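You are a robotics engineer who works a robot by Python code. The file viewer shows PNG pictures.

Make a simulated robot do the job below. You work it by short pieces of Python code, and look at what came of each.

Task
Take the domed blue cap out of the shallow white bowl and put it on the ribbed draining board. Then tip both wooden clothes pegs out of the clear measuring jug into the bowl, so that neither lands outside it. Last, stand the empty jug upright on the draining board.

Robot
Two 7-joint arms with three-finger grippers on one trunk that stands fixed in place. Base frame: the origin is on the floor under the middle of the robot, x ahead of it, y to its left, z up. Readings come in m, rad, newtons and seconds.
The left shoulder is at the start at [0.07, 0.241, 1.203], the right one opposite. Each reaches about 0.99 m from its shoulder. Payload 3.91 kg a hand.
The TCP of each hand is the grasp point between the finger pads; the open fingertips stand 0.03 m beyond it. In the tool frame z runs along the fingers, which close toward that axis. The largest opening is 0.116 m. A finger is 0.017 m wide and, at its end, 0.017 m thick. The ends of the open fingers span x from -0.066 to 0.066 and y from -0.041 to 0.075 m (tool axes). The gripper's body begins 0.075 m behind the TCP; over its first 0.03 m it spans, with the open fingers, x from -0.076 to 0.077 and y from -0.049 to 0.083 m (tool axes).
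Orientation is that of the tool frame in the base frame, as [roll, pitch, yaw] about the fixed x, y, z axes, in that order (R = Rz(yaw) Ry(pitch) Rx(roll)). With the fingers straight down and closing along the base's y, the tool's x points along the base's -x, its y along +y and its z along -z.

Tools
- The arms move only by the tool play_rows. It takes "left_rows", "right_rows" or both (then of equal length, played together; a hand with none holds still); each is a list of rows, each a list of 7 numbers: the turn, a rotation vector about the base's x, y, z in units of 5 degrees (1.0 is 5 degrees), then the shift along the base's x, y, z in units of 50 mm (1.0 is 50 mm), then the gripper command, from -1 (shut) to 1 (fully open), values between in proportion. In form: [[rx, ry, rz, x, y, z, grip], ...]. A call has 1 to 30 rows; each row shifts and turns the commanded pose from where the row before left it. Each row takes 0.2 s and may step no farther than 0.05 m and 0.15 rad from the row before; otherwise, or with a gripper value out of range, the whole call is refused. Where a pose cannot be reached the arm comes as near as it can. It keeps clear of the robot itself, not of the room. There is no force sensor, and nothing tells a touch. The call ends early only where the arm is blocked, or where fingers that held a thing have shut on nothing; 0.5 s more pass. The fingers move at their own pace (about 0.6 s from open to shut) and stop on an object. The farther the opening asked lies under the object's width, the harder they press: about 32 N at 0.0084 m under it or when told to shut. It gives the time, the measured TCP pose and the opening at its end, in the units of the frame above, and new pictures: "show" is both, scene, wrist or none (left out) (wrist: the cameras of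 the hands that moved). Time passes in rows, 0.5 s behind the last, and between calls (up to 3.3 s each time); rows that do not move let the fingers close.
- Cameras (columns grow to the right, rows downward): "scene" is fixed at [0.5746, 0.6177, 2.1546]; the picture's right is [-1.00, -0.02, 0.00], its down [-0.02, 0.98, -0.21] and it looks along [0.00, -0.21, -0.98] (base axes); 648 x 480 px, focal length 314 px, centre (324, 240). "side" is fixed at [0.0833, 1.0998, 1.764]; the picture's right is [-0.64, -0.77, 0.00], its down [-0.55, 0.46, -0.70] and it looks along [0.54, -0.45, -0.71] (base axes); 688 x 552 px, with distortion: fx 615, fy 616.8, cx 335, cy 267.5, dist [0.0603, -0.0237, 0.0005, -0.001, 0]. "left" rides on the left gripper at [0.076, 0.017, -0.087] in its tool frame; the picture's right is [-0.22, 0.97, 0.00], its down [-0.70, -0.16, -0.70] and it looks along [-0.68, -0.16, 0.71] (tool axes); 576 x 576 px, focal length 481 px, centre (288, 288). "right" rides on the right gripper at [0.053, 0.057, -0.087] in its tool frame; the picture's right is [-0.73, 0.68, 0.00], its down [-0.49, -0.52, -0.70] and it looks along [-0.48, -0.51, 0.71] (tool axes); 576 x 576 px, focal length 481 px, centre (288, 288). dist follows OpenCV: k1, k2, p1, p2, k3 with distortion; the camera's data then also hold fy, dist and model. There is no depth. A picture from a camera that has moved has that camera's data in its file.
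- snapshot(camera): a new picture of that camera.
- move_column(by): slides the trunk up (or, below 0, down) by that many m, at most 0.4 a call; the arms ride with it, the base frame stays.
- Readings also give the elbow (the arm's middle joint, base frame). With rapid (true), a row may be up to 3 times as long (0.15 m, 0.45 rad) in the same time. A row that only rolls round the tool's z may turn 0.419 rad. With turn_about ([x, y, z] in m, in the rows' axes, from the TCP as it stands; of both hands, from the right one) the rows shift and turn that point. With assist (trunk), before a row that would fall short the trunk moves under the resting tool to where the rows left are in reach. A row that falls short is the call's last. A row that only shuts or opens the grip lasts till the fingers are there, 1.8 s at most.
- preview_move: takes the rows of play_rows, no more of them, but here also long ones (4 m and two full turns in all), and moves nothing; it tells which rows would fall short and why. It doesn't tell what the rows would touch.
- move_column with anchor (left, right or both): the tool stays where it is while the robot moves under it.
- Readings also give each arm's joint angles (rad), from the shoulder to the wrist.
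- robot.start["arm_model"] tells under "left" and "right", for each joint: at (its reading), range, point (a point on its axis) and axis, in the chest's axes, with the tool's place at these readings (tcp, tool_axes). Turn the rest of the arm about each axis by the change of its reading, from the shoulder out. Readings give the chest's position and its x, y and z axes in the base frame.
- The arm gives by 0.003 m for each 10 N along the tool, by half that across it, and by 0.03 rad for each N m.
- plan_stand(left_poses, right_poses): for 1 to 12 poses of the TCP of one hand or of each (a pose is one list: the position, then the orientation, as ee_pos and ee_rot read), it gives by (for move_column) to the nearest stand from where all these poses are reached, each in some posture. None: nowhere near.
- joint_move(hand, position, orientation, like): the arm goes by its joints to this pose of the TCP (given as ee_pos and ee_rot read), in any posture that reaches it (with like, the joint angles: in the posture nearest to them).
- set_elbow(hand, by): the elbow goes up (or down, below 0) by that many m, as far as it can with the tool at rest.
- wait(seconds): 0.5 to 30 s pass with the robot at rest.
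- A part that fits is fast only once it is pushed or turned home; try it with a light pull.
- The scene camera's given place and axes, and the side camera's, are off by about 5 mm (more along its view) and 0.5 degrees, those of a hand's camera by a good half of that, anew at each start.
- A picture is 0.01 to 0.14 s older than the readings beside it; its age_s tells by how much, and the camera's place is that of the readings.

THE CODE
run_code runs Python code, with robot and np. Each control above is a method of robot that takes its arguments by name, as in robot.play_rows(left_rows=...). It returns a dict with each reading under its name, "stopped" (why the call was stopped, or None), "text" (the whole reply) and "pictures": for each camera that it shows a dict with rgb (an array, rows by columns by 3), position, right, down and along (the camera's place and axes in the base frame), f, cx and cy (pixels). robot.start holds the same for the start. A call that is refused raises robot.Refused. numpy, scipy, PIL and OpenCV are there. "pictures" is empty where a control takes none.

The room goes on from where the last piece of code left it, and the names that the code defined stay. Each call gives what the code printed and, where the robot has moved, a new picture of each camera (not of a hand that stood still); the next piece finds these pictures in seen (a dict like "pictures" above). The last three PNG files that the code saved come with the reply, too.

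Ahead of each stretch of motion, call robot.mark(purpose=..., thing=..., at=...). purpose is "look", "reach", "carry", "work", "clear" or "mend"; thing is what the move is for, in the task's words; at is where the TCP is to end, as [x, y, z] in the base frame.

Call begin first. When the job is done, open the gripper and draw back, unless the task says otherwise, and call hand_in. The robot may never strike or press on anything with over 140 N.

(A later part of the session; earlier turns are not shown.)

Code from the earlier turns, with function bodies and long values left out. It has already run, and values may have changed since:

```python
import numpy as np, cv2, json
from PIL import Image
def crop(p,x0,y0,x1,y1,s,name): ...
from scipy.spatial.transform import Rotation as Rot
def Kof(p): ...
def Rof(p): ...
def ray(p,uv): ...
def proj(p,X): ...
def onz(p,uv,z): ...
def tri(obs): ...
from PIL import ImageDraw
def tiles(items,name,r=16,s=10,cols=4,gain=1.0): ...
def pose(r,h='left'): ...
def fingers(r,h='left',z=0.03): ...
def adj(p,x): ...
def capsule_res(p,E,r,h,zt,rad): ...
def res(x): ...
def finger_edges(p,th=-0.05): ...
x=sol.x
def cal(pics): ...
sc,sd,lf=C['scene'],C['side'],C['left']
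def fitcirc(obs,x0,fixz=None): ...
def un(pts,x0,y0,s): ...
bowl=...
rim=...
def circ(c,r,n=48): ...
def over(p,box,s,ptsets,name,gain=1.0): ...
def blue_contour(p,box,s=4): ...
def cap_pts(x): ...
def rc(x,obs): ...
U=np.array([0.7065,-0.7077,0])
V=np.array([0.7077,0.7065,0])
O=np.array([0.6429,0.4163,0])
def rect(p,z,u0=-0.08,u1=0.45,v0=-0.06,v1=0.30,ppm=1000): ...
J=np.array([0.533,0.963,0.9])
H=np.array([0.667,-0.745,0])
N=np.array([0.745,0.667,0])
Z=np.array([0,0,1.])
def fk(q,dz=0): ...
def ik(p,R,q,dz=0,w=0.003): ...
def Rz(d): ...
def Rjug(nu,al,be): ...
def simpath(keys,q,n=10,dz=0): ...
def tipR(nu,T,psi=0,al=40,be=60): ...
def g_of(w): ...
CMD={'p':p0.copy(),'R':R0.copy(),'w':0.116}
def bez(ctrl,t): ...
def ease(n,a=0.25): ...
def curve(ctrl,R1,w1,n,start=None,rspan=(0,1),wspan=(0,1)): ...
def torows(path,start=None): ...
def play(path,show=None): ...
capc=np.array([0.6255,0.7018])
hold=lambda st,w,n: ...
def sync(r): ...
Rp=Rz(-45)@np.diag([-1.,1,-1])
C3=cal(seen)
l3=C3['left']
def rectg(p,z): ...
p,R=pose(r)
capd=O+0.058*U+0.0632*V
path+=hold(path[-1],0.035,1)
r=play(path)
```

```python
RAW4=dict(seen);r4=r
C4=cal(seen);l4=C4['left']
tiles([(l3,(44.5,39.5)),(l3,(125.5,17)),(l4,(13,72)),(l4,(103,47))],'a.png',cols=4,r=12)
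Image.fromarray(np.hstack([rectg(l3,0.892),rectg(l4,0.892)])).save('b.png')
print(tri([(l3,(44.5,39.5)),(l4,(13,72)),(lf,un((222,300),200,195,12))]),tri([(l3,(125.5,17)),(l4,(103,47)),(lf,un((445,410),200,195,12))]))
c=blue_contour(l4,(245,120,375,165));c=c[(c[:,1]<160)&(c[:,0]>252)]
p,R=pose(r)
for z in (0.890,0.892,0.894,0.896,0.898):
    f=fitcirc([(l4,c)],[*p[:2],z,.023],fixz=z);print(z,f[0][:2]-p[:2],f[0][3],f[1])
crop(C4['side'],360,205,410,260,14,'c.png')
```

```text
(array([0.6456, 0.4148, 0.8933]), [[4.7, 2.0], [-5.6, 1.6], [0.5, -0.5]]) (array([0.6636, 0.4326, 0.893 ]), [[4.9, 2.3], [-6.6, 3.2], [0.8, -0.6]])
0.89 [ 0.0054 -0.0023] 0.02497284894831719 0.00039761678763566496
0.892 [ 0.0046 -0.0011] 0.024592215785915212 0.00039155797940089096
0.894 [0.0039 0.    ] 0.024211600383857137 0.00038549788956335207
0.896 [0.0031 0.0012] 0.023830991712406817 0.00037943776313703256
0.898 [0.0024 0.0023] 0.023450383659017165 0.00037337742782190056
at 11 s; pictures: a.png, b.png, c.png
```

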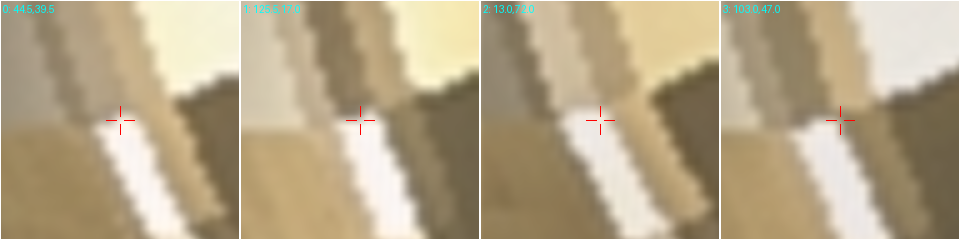

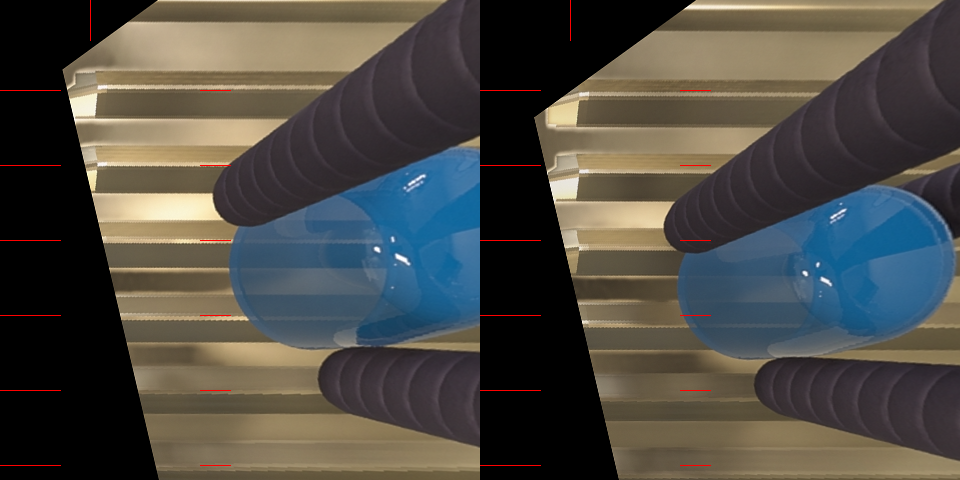

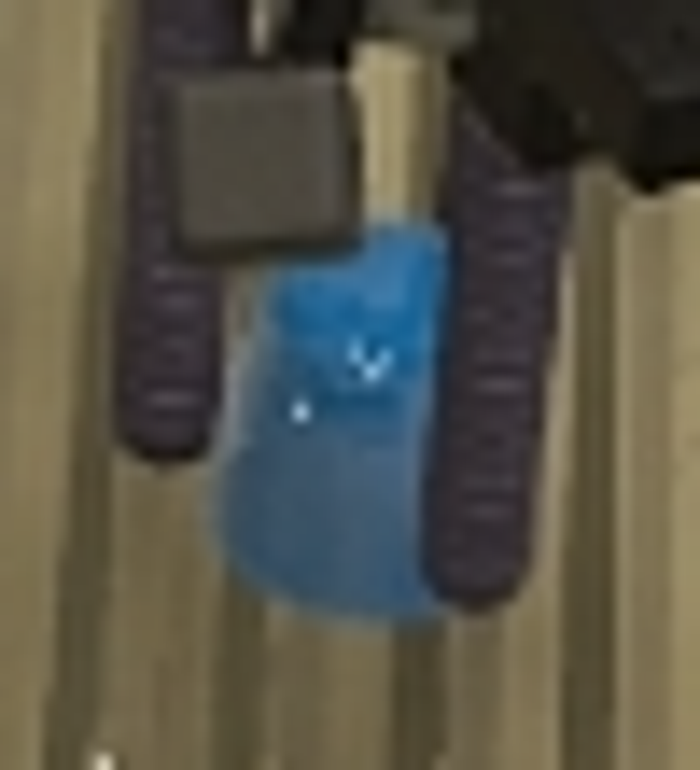

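```python
def segd(a,b,X):
    t=np.clip((X-a)@(b-a)/((b-a)@(b-a)),0,1);return np.linalg.norm(a+t*(b-a)-X)
SOAP=[np.array([0.354,0.653,1.085]),np.array([0.314,0.616,1.08])]
def simrows(path,q,every=1):
    for i,b in enumerate(path):
        q,e=ik(b['p'],b['R'],q);p,R,pts=fk(q)
        d=min(min(segd(pts[3],pts[5],X),segd(pts[5],p,X)) for X in SOAP)
        if i%every==0 or i==len(path)-1: print(i,b['p'].round(3),'q',q.round(2),'e %.4f'%e,'elb',pts[3].round(2),'wr',pts[5].round(2),'soap %.3f'%d)
    return q
sync(r);CMD['w']=0.035
AL=35
Rg=Rjug(42,AL,60);G=J+0.082*H+[0,0,0.07]
pre=G-0.10*Rg[:,2]
st={'p':CMD['p']+[0,0,-0.0015],'R':CMD['R'],'w':0.035}
rel=[st]+hold(st,0.06,1)
pth=curve([st['p']+[0,0,.14],st['p']+[-.01,.02,.24],pre+[.03,-.14,.12],pre-0.06*Rg[:,2],pre],Rg,0.04,20,start=rel[-1],rspan=(.12,.92),wspan=(.4,.8))
fin=curve([G],Rg,0.04,5,start=pth[-1])
q=simrows(pth+fin,np.array(r['left_joint angles']))
pv=robot.preview_move(left_rows=torows(rel+pth+fin));print(pv)
```

```text
0 [0.727 0.421 0.943] q [ 2.04  0.03 -0.46  1.1   0.79 -1.21 -0.95] e 0.0000 elb [0.41 0.27 1.34] wr [0.73 0.42 1.17] soap 0.412
1 [0.727 0.421 0.96 ] q [ 2.07  0.03 -0.46  1.1   0.79 -1.24 -0.94] e 0.0000 elb [0.41 0.27 1.35] wr [0.73 0.42 1.18] soap 0.417
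2 [0.726 0.423 0.984] q [ 2.1   0.03 -0.47  1.11  0.79 -1.28 -0.92] e 0.0000 elb [0.4  0.27 1.37] wr [0.73 0.42 1.21] soap 0.423
3 [0.723 0.428 1.016] q [ 2.16  0.02 -0.48  1.13  0.79 -1.3  -0.92] e 0.0000 elb [0.39 0.26 1.38] wr [0.72 0.42 1.24] soap 0.432
4 [0.715 0.442 1.051] q [ 2.23 -0.01 -0.52  1.2   0.75 -1.25 -0.99] e 0.0000 elb [0.38 0.25 1.41] wr [0.7  0.42 1.27] soap 0.418
5 [0.702 0.463 1.079] q [ 2.31 -0.03 -0.55  1.28  0.71 -1.18 -1.08] e 0.0000 elb [0.36 0.25 1.43] wr [0.68 0.43 1.3 ] soap 0.397
6 [0.686 0.491 1.099] q [ 2.37 -0.04 -0.59  1.36  0.67 -1.09 -1.2 ] e 0.0000 elb [0.35 0.24 1.45] wr [0.66 0.45 1.32] soap 0.370
7 [0.668 0.522 1.111] q [ 2.42 -0.04 -0.62  1.45  0.62 -0.97 -1.32] e 0.0000 elb [0.33 0.25 1.46] wr [0.63 0.47 1.32] soap 0.341
8 [0.649 0.554 1.118] q [ 2.47 -0.02 -0.65  1.52  0.57 -0.84 -1.46] e 0.0000 elb [0.32 0.25 1.48] wr [0.6  0.49 1.33] soap 0.313
9 [0.63  0.586 1.12 ] q [ 2.51  0.01 -0.67  1.6   0.52 -0.7  -1.6 ] e 0.0000 elb [0.31 0.27 1.49] wr [0.57 0.51 1.32] soap 0.286
10 [0.612 0.619 1.119] q [ 2.55  0.06 -0.68  1.66  0.47 -0.55 -1.74] e 0.0000 elb [0.29 0.28 1.49] wr [0.54 0.53 1.31] soap 0.259
11 [0.593 0.652 1.115] q [ 2.6   0.13 -0.69  1.71  0.4  -0.4  -1.87] e 0.0000 elb [0.28 0.31 1.5 ] wr [0.51 0.56 1.3 ] soap 0.232
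12 [0.575 0.685 1.109] q [ 2.65  0.22 -0.7   1.75  0.32 -0.24 -2.01] e 0.0000 elb [0.26 0.34 1.5 ] wr [0.48 0.58 1.28] soap 0.206
13 [0.558 0.717 1.1  ] q [ 2.7   0.33 -0.71  1.77  0.21 -0.09 -2.13] e 0.0000 elb [0.24 0.38 1.5 ] wr [0.45 0.61 1.26] soap 0.179
14 [0.542 0.75  1.088] q [ 2.76  0.46 -0.72  1.77  0.09  0.04 -2.24] e 0.0000 elb [0.21 0.42 1.49] wr [0.43 0.63 1.24] soap 0.153
15 [0.529 0.782 1.074] q [ 2.82  0.59 -0.74  1.76 -0.04  0.16 -2.34] e 0.0000 elb [0.19 0.47 1.48] wr [0.4  0.66 1.21] soap 0.128
16 [0.521 0.809 1.058] q [ 2.87  0.71 -0.76  1.72 -0.17  0.25 -2.41] e 0.0000 elb [0.16 0.5  1.45] wr [0.38 0.69 1.19] soap 0.109
17 [0.519 0.829 1.044] q [ 2.86  0.78 -0.76  1.66 -0.2   0.24 -2.42] e 0.0000 elb [0.16 0.52 1.43] wr [0.38 0.71 1.17] soap 0.106
18 [0.522 0.841 1.033] q [ 2.84  0.82 -0.74  1.61 -0.21  0.23 -2.43] e 0.0000 elb [0.16 0.53 1.42] wr [0.39 0.72 1.16] soap 0.106
19 [0.527 0.847 1.027] q [ 2.82  0.84 -0.72  1.58 -0.21  0.22 -2.43] e 0.0000 elb [0.17 0.53 1.41] wr [0.39 0.72 1.16] soap 0.106
20 [0.535 0.854 1.02 ] q [ 2.78  0.87 -0.68  1.53 -0.2   0.21 -2.43] e 0.0000 elb [0.17 0.54 1.4 ] wr [0.4  0.73 1.15] soap 0.108
21 [0.55  0.868 1.006] q [ 2.69  0.91 -0.62  1.45 -0.19  0.18 -2.42] e 0.0000 elb [0.19 0.54 1.38] wr [0.41 0.74 1.13] soap 0.109
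22 [0.565 0.881 0.992] q [ 2.6   0.95 -0.54  1.35 -0.19  0.15 -2.42] e 0.0000 elb [0.2  0.55 1.36] wr [0.43 0.76 1.12] soap 0.109
23 [0.58  0.895 0.978] q [ 2.49  0.99 -0.44  1.25 -0.18  0.11 -2.41] e 0.0000 elb [0.21 0.56 1.34] wr [0.44 0.77 1.11] soap 0.107
24 [0.588 0.902 0.97 ] q [ 2.42  1.01 -0.38  1.18 -0.18  0.09 -2.41] e 0.0000 elb [0.22 0.56 1.32] wr [0.45 0.78 1.1 ] soap 0.105
{'stopped': None, 'text': 'every row is in reach', 'every row is in reach': '', 'pictures': {}}
at 11 s; pictures: scene, side
```

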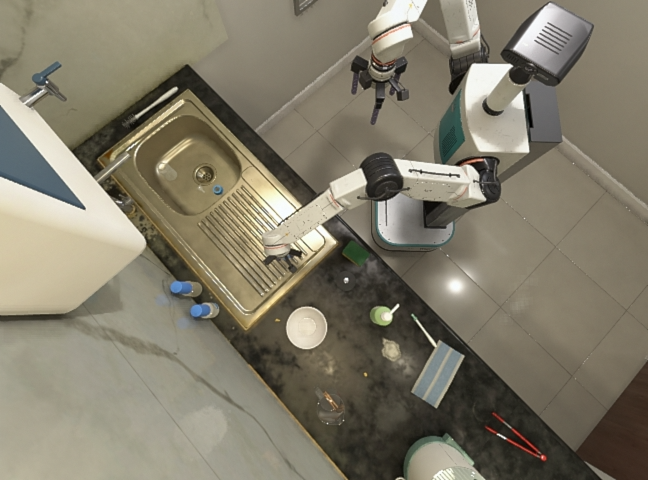

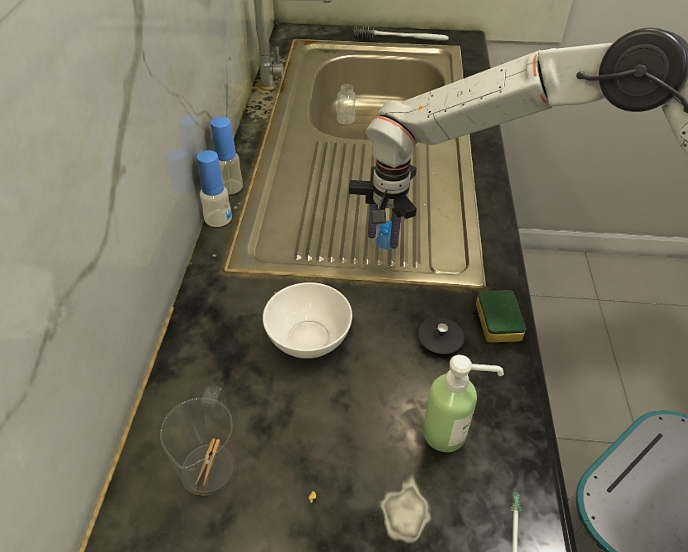

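```python
pre=G-0.09*Rg[:,2]+[0,0,0.012]
pth=curve([st['p']+[0,0,.14],st['p']+[-.01,.02,.22],pre+[.03,-.16,.13],pre+[-.02,-.03,.04],pre],Rg,0.04,20,start=rel[-1],rspan=(.12,.96),wspan=(.4,.8))
robot.mark(purpose='clear',thing='domed blue cap',at=[float(v) for v in st['p']])
r=play(rel)
robot.mark(purpose='reach',thing='clear measuring jug (handle)',at=[float(v) for v in G])
r=play(pth)
```

```text
stopped None t 11.6 pos [0.7271 0.4216 0.9312] err [ 0.0001  0.0006 -0.0023] roterr [-0.04  0.04 -0.  ] w 0.0595
 q [2.04, 0.03, -0.456, 1.126, 0.791, -1.18, -0.969] elbow [0.4135, 0.2641, 1.3426] chest [0.0053, 0.0022, 1.202]
stopped None t 16.1 pos [0.5312 0.8532 1.0349] err [-0.0017  0.0006  0.0013] roterr [-0.15  0.06 -0.12] w 0.0395
 q [2.834, 0.834, -0.721, 1.571, -0.171, 0.19, -2.452] elbow [0.1626, 0.5324, 1.4178] chest [0.0036, 0.003, 1.2021]
at 16 s; pictures: scene, left, side
```

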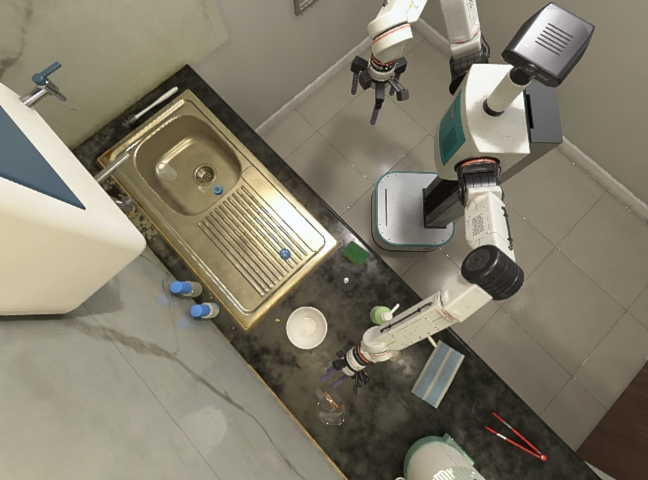

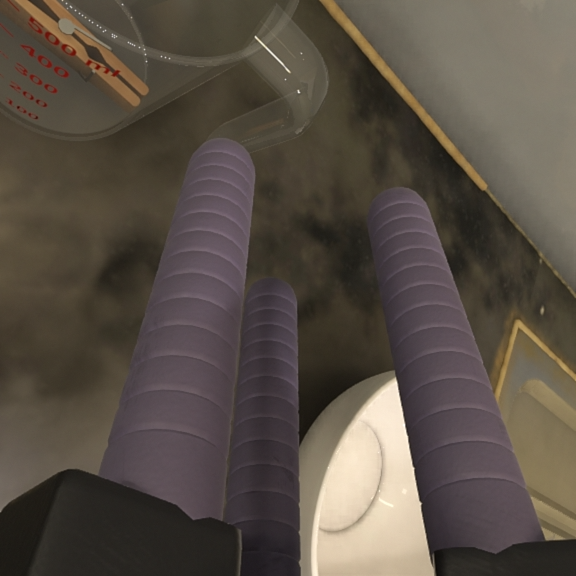

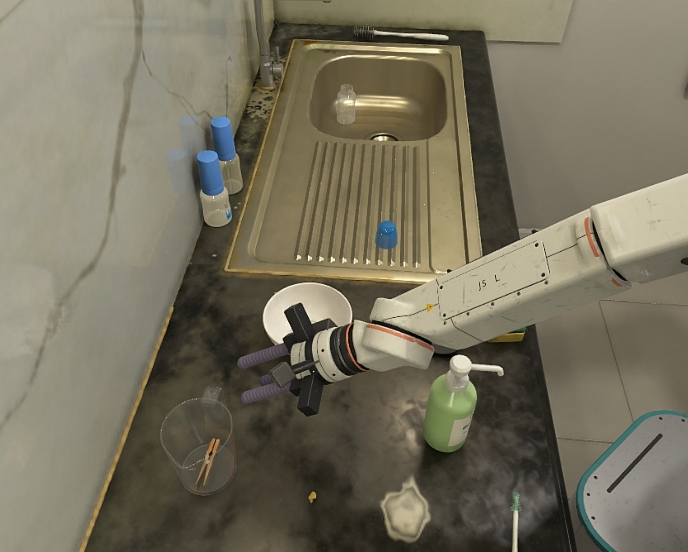

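```python
RAW5=dict(seen);r5=r
C5=cal(seen);l5=C5['left']
def stretch(a,lo=35,hi=135): return np.clip((a.astype(float)-lo)/(hi-lo)*255,0,255).astype(np.uint8)
def rectH(p,n,ppm=5000):
    hh,zz=np.meshgrid(np.arange(0.02,0.11,1/ppm),np.arange(0.14,-0.01,-1/ppm))
    X=J+hh[...,None]*H+zz[...,None]*Z+n*N
    m=proj(p,X.reshape(-1,3)).reshape(*hh.shape,2).astype(np.float32)-0.5
    a=stretch(cv2.remap(p['rgb'],m[...,0],m[...,1],cv2.INTER_CUBIC)).copy()
    for h in np.arange(0.02,0.11,0.01):
        for z in np.arange(0,0.141,0.01):
            cv2.circle(a,(int(round((h-.02)*ppm)),int(round((.14-z)*ppm))),1,(255,0,0),-1)
        cv2.putText(a,'%d'%round(h*1000),(int((h-.02)*ppm),12),0,0.4,(0,255,255))
    for z in np.arange(0,0.135,0.01): cv2.putText(a,'%d'%round(z*1000),(0,int((.14-z)*ppm)),0,0.4,(0,255,255))
    return a
Image.fromarray(np.hstack([rectH(l5,-0.009),rectH(l5,0),rectH(l5,0.009)])).save('a.png')
l5s=dict(l5);l5s['rgb']=stretch(l5['rgb'])
over(l5s,(0,0,360,200),4,[circ(rim[0][:3],rim[0][3]),circ([.5337,.9626,.9],0.0395)],'b.png')
print(proj(l5,x[26:].reshape(-1,3)[0]))
over(l5,(280,300,576,576),3,[circ(bowl[0][:3],bowl[0][3]),x[26:].reshape(-1,3)[0]],'c.png')
```

```text
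[515.3179 323.2524]
at 16 s; pictures: a.png, b.png, c.png
```

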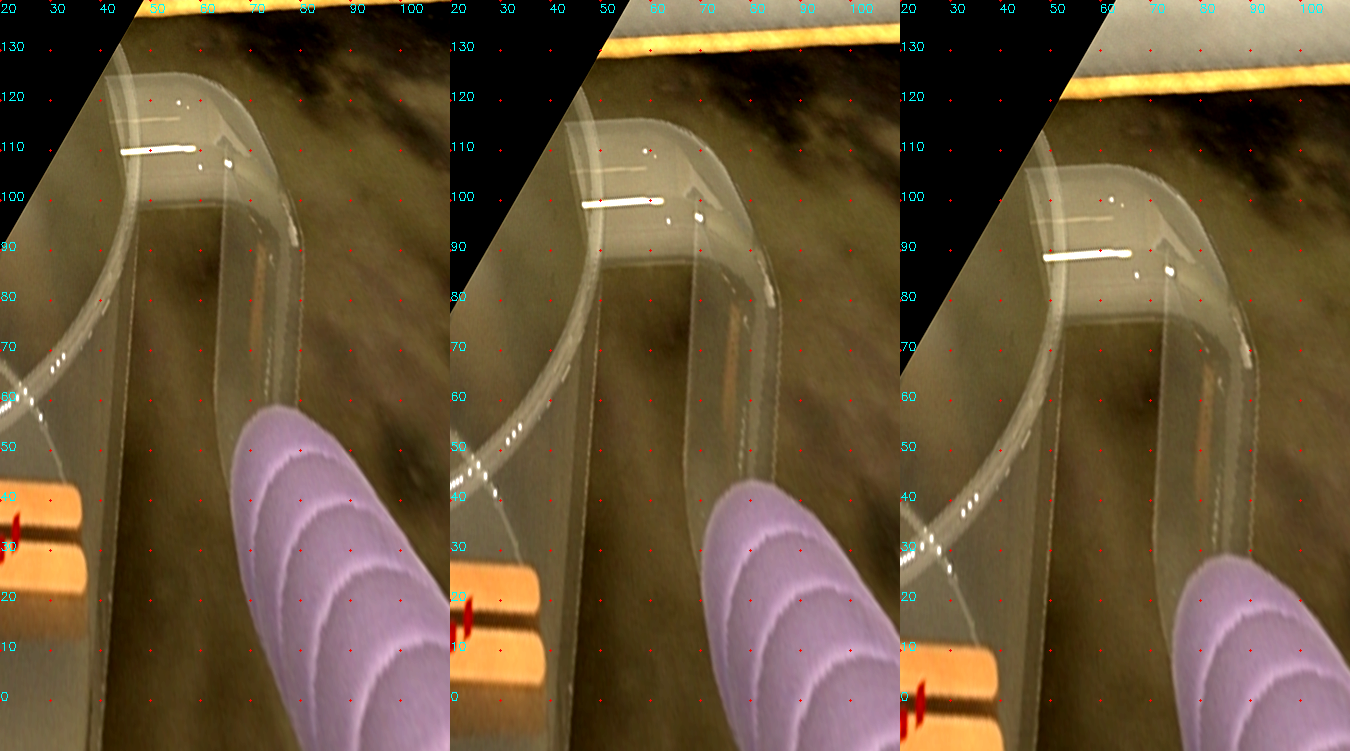

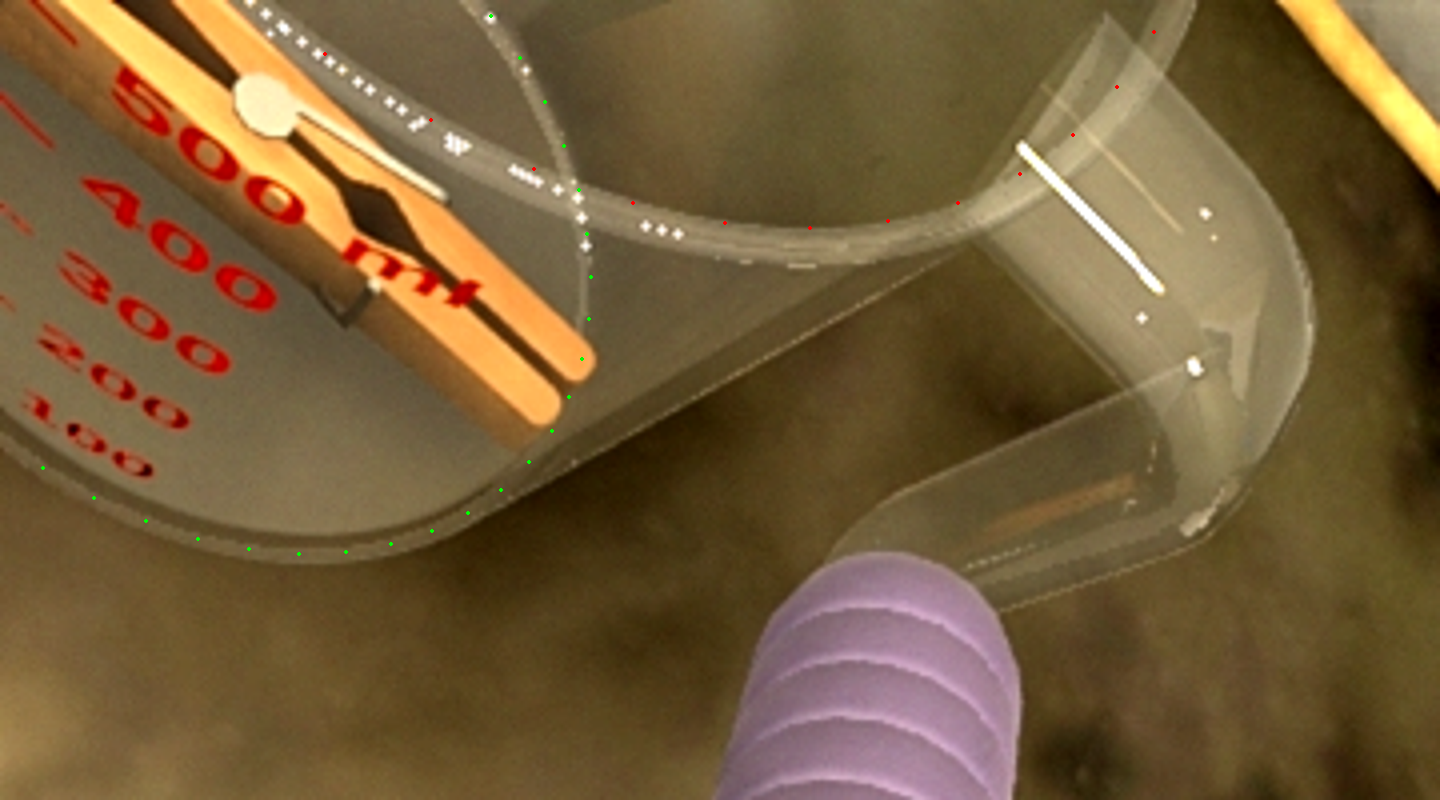

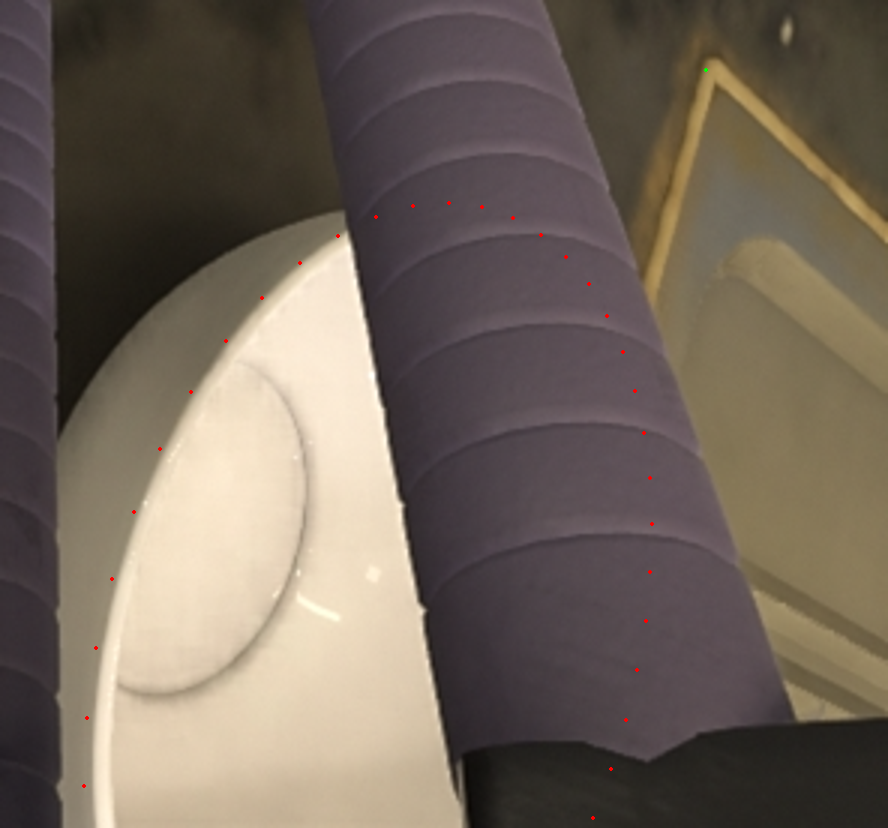

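```python
print('spring',tri([(sd,un((462,693),150,375,8)),(sc,un((427,777),270,290,7)),(l5,(66.75,26.25))]))
print('tip',tri([(sd,un((530,515),150,375,8)),(sc,un((384,718),270,290,7)),(l5,(575/4,392/4))]))
print('tail',tri([(sd,un((402,880),150,375,8)),(sc,un((510,490),305,378,16))]))
acc=[robot.snapshot(camera='side')['pictures']['side']['rgb'].astype(float) for _ in range(4)]
s5=dict(C5['side']);s5['rgb']=stretch(np.mean(acc,0),30,170)
crop(s5,175,425,240,502,13,'a.png')
c5=dict(C5['scene']);c5['rgb']=stretch(c5['rgb'],30,200)
crop(c5,305,378,355,432,16,'b.png')
l5s['rgb']=stretch(l5['rgb'],30,190)
crop(l5s,0,0,180,150,6,'c.png')
```

```text
spring (array([0.5306, 0.9619, 0.9255]), [[0.3, 0.1], [-0.1, -0.2], [-0.7, -2.8]])
tip (array([0.5538, 0.9336, 0.9251]), [[0.1, -0.4], [-0.1, -0.3], [-2.6, -3.5]])
tail (array([0.5083, 0.9882, 0.9244]), [[0.1, -0.0], [-0.0, 0.0]])
at 16 s; pictures: a.png, b.png, c.png
```

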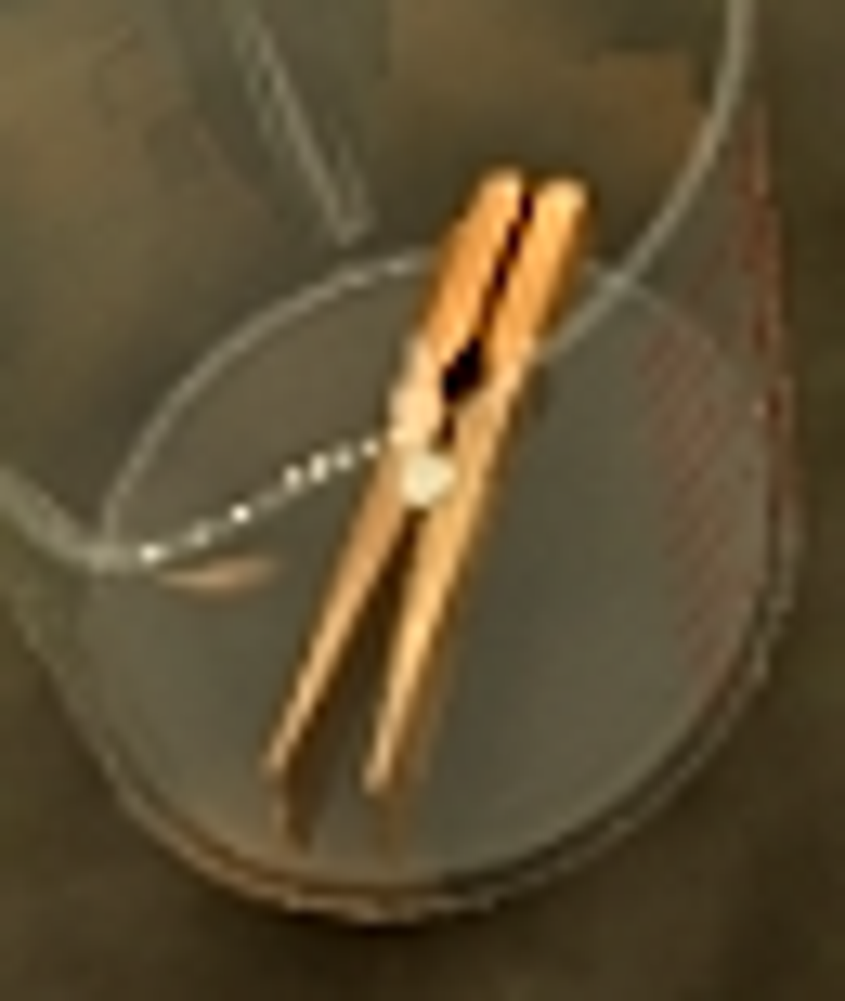

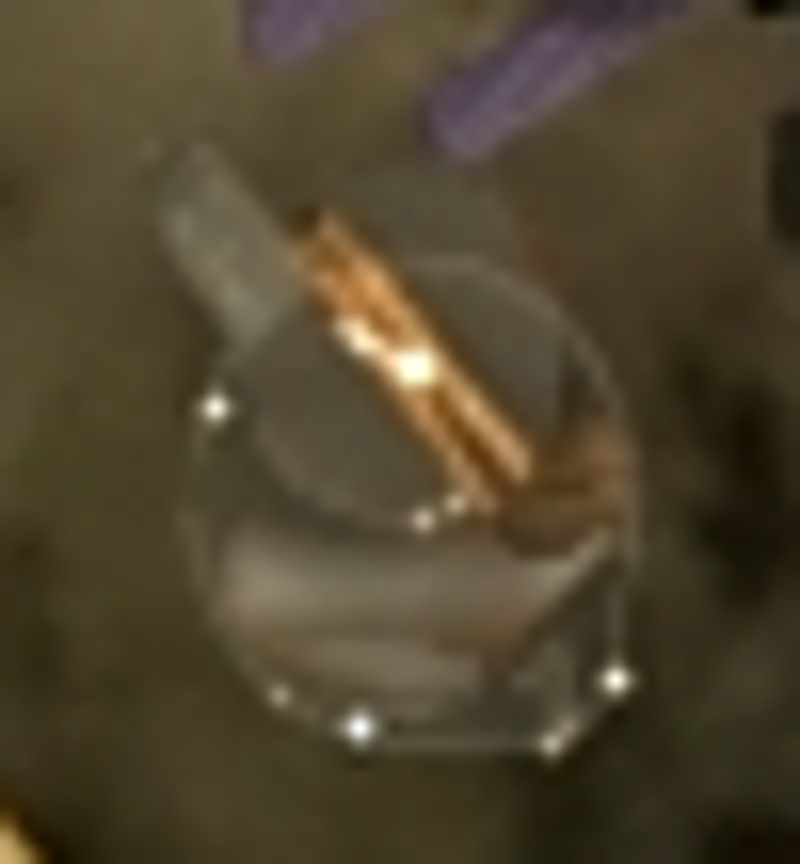

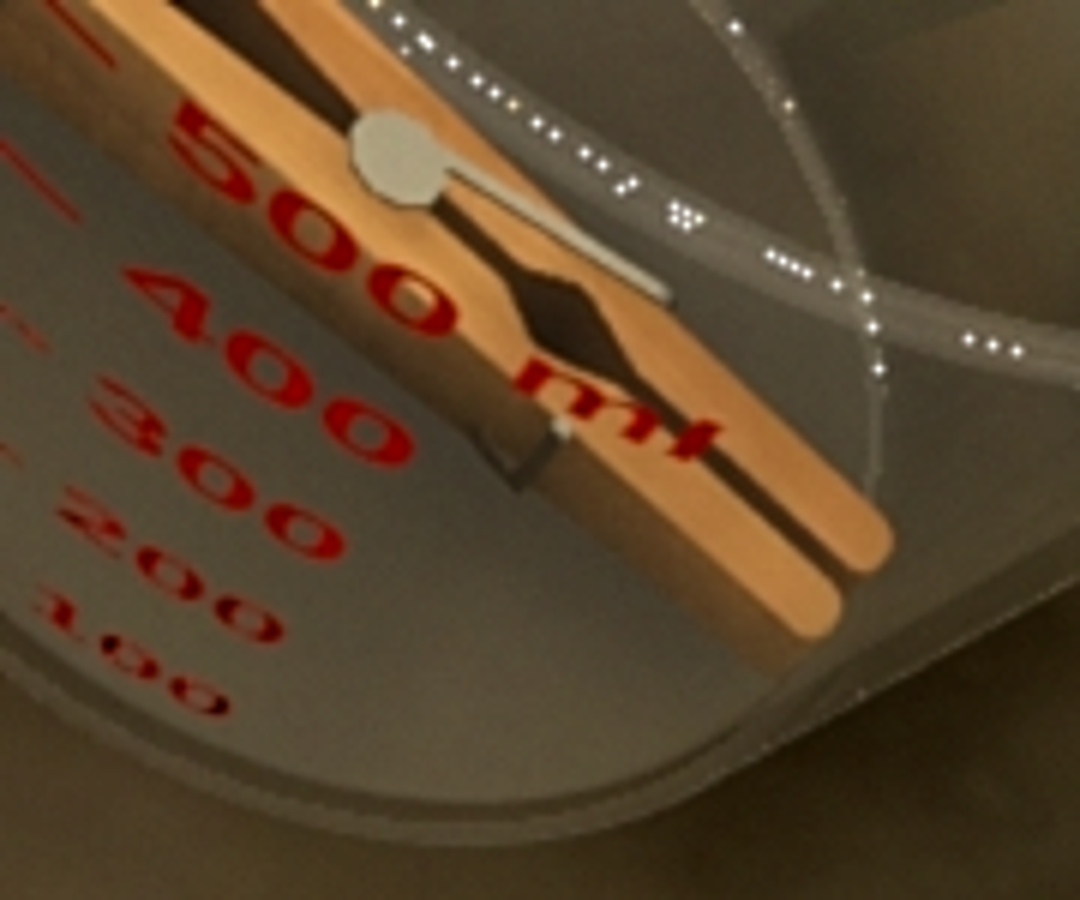

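```python
fl5=un([(0,405),(100,470),(200,515),(330,535),(430,515),(490,17),(525,70),(565,155),(585,245),(585,310)],0,0,4)
fls=un([(105,520),(170,390),(280,300),(400,260),(640,290),(730,370),(765,500),(740,680),(600,830),(400,885),(250,850),(130,740)],175,425,13)
print('floor',fitcirc([(l5,fl5),(sd,fls)],[.533,.963,.905,.038]))
b5=un([(0,440),(100,502),(200,545),(330,564),(430,543)],0,0,4)
bs=un([(400,922),(250,890),(150,800),(600,865),(740,730),(795,560)],175,425,13)
print('base',fitcirc([(l5,b5),(sd,bs)],[.533,.963,.905,.038]))
rm5=un([(270,10),(430,125),(580,200),(700,235),(810,247),(950,232),(1050,180),(1130,95),(1180,10)],0,0,4)
rms=un([(90,442),(132,340),(262,227),(372,192),(520,208),(620,290),(657,400),(620,530),(88,500)],150,375,8)
rim2=fitcirc([(l5,rm5),(sd,rms)],[.533,.963,1.01,.048]);print('rim',rim2)
print('cam in jug frame',(l5['position']-J)@np.c_[H,N,Z])
A=onz(l5,(562/6,428/6),0.925);v=ray(l5,(518/6,488/6));o=l5['position']
t=((A-o)[:2]@v[:2])/(v[:2]@v[:2]);print('wire top',A,'wire bottom',o+t*v)
peg=lambda z:np.array([[*(np.array([0.5538,0.9336])*(1-t)+np.array([0.5083,0.9882])*t-0.005*N[:2]),z] for t in np.linspace(0,1,15)])
l5s['rgb']=stretch(l5['rgb'],50,120)
over(l5s,(0,0,180,150),6,[peg(.925),peg(.915),peg(.905)],'a.png')
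Image.fromarray(seen['scene']['rgb']).resize((1296,960),Image.BICUBIC).save('b.png')
```

```text
floor (array([0.5341, 0.9626, 0.9023, 0.0379]), np.float64(0.001465793044195425))
base (array([0.5344, 0.9622, 0.8949, 0.0389]), np.float64(0.0008752778082766893))
rim (array([0.5346, 0.9629, 1.0131, 0.047 ]), np.float64(0.000657414477546546))
cam in jug frame [ 0.0179 -0.1125  0.2311]
wire top [0.5362 0.9437 0.925 ] wire bottom [0.5363 0.9437 0.9131]
at 16 s; pictures: a.png, b.png
```

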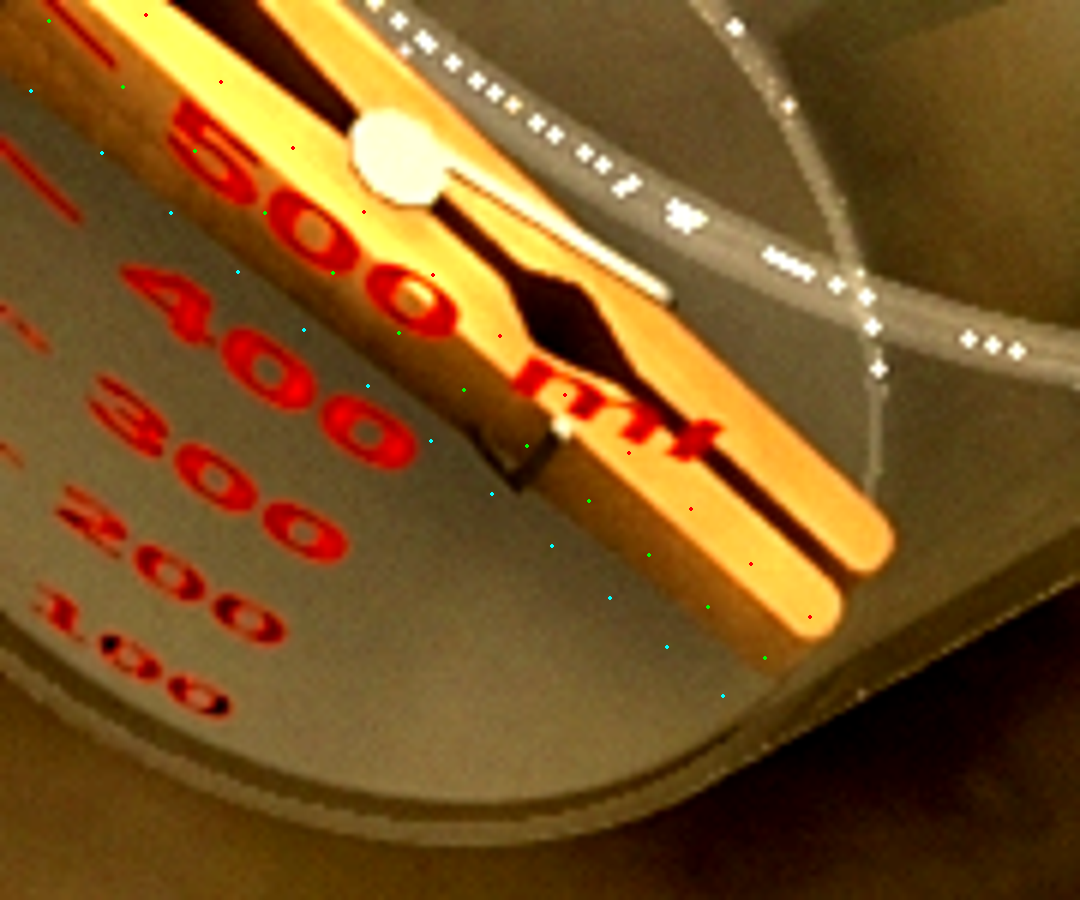

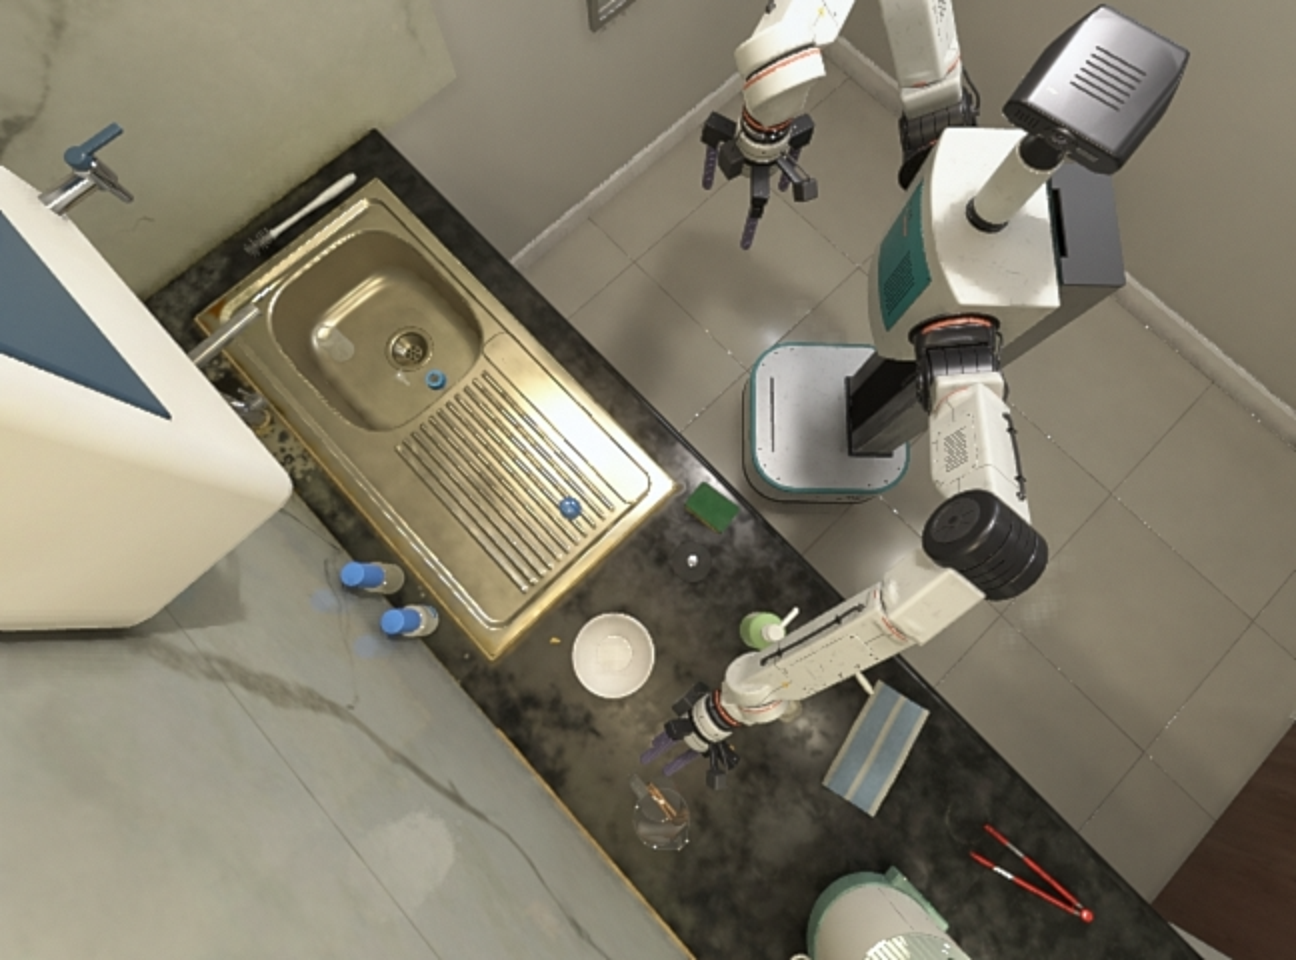

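```python
a=cv2.GaussianBlur(l5['rgb'].astype(np.float32),(0,0),0.7)
m=((a[...,2]-a[...,1])>-1).astype(np.uint8)&((a[...,0]-a[...,1])>3).astype(np.uint8)
m=cv2.morphologyEx(m,cv2.MORPH_OPEN,np.ones((5,5),np.uint8))
cs,_=cv2.findContours(m,cv2.RETR_EXTERNAL,cv2.CHAIN_APPROX_NONE)
E5=np.vstack([c[:,0,:] for c in cs if cv2.contourArea(c)>2500])+0.5
E5=E5[E5[:,1]<340][::14]
rr=capsule_res(l5,E5,r5,'left',0.0215,0.0085)*1000
im=Image.fromarray(l5['rgb']).resize((1152,1152),Image.BICUBIC);d=ImageDraw.Draw(im)
for u,e in zip(E5,rr): d.ellipse([2*u[0]-2,2*u[1]-2,2*u[0]+2,2*u[1]+2],fill='red');d.text((2*u[0]+4,2*u[1]),'%.1f'%e,fill='yellow')
im.save('a.png')
def hpts():
    out=[]
    for h,z in [(0.0775,0.088),(0.0765,0.06),(0.0752,0.033)]:
        for t in np.linspace(0,2*np.pi,20,endpoint=False): out.append(J+(h+0.0065*np.cos(t))*H+0.0102*np.sin(t)*N+z*Z)
    for h in (0.046,0.064):
        for t in np.linspace(0,2*np.pi,20,endpoint=False): out.append(J+h*H+0.0102*np.sin(t)*N+(0.102+0.0065*np.cos(t))*Z)
    return np.array(out)
l5s['rgb']=stretch(l5['rgb'])
over(l5s,(160,0,360,180),5,[hpts()],'b.png')
over(s5,(185,378,240,430),16,[hpts()],'c.png')
```

```text
at 16 s; pictures: a.png, b.png, c.png
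```

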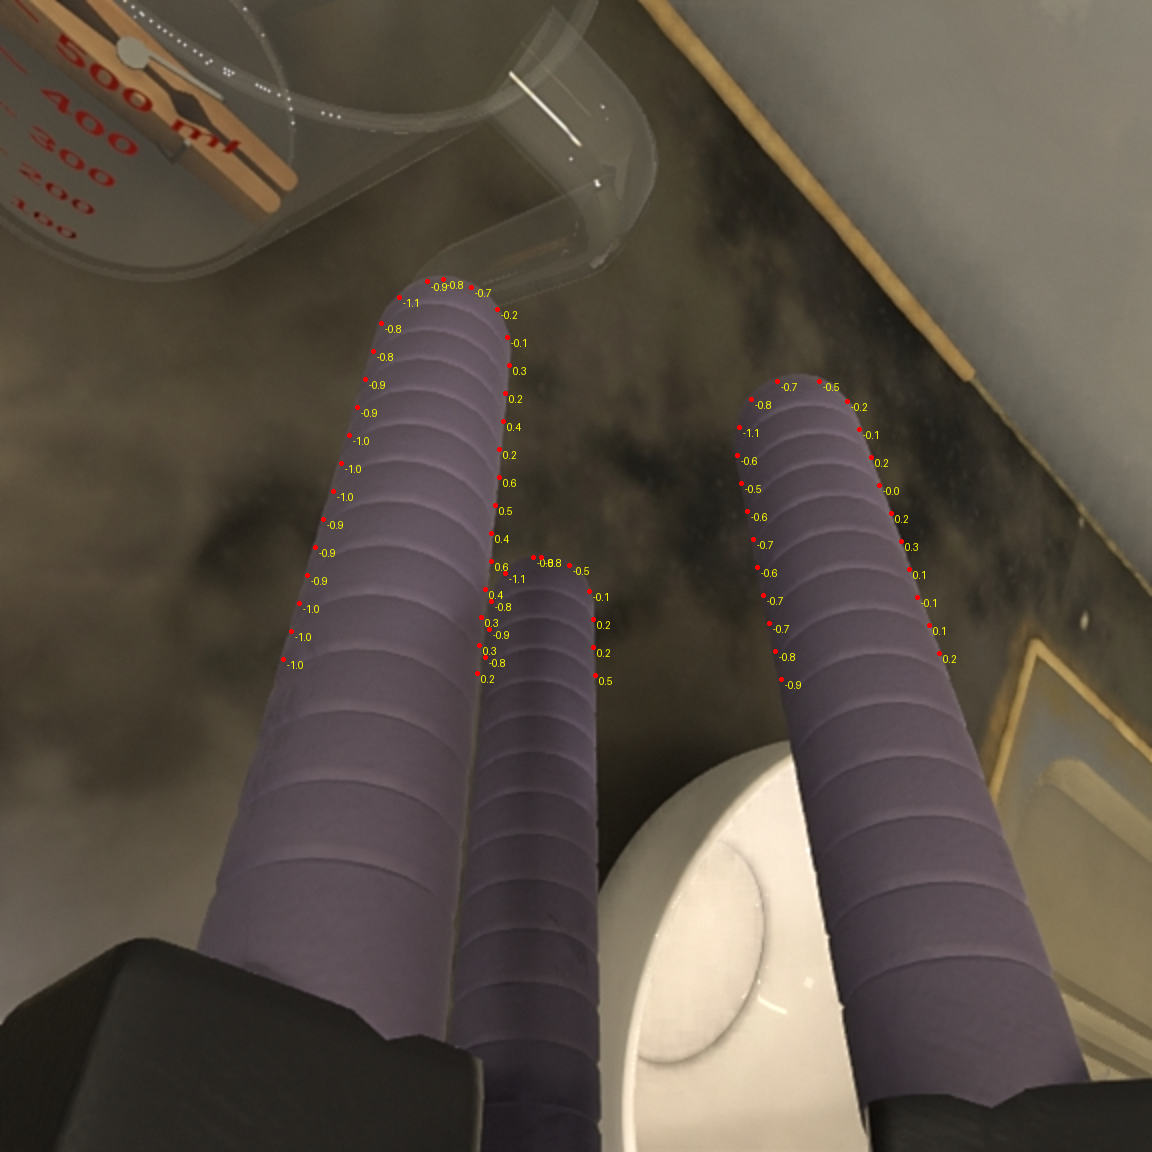

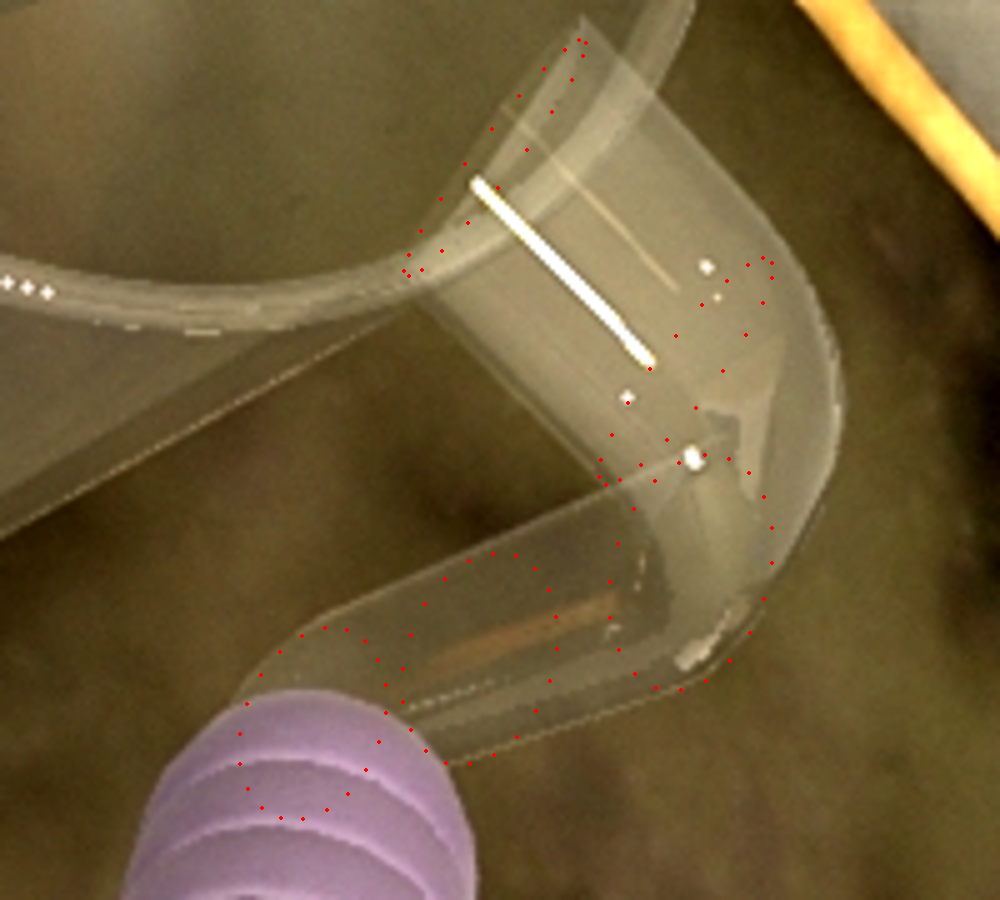

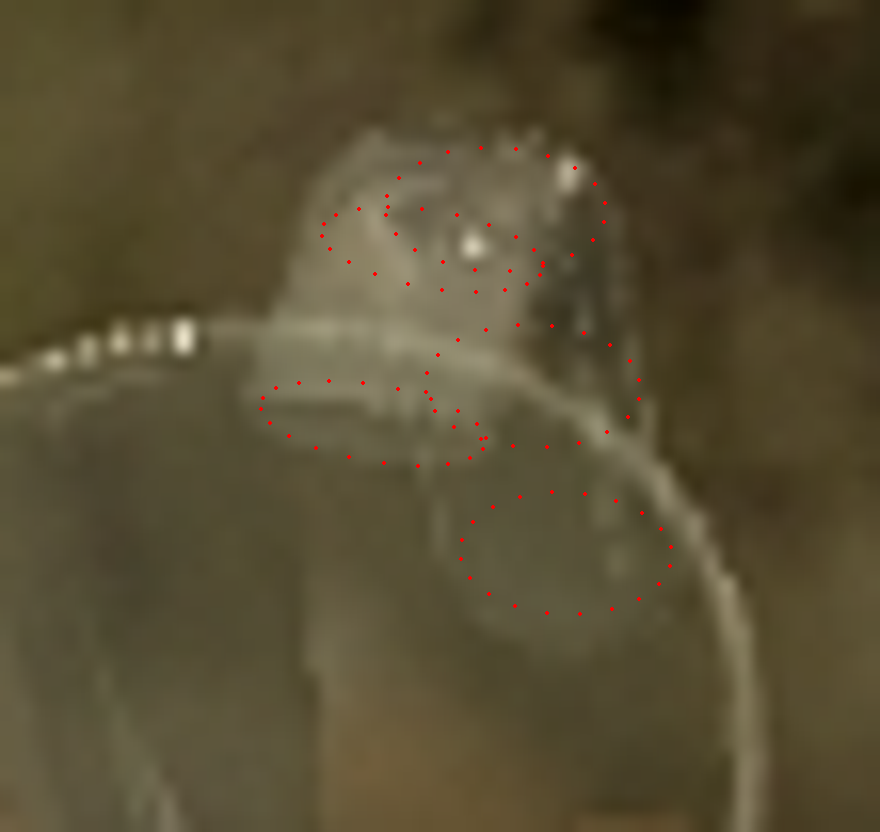

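```python
sync(r5);CMD['w']=0.04
Rg2=Rot.from_rotvec(N*np.radians(2.2)).as_matrix()@Rg
G=J+0.0813*H+0.061*Z-0.005*Rg2[:,2]
Gin=G+0.0025*H
path=curve([Gin-0.05*Rg2[:,2],Gin],Rg2,0.036,9,rspan=(0,.4),wspan=(0,.2))
simrows(path,np.array(r5['left_joint angles']),2)
print(robot.preview_move(left_rows=torows(path))['text'])
robot.mark(purpose='reach',thing='clear measuring jug (handle)',at=[float(v) for v in G])
r=play(path)
```

```text
0 [0.534 0.855 1.031] q [ 2.8   0.85 -0.7   1.54 -0.17  0.18 -2.45] e 0.0000 elb [0.17 0.53 1.41] wr [0.4  0.73 1.16] soap 0.116
2 [0.546 0.864 1.011] q [ 2.7   0.87 -0.64  1.48 -0.16  0.2  -2.46] e 0.0000 elb [0.19 0.54 1.39] wr [0.41 0.74 1.14] soap 0.109
4 [0.561 0.875 0.991] q [ 2.59  0.91 -0.56  1.39 -0.15  0.19 -2.46] e 0.0000 elb [0.21 0.54 1.37] wr [0.43 0.75 1.12] soap 0.105
6 [0.576 0.889 0.974] q [ 2.47  0.95 -0.46  1.28 -0.15  0.16 -2.45] e 0.0000 elb [0.22 0.55 1.34] wr [0.44 0.76 1.1 ] soap 0.101
8 [0.586 0.898 0.964] q [ 2.4   0.97 -0.4   1.21 -0.14  0.13 -2.45] e 0.0000 elb [0.23 0.55 1.33] wr [0.45 0.77 1.09] soap 0.099
every row is in reach
stopped None t 18.3 pos [0.5857 0.8972 0.9621] err [-0.0002 -0.0005 -0.0018] roterr [ 0.25 -0.06  0.02] w 0.0363
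 q [2.419, 0.969, -0.421, 1.234, -0.176, 0.152, -2.423] elbow [0.2221, 0.5521, 1.3326] chest [0.0038, 0.0031, 1.2021]
at 18 s; pictures: scene, left, side
```

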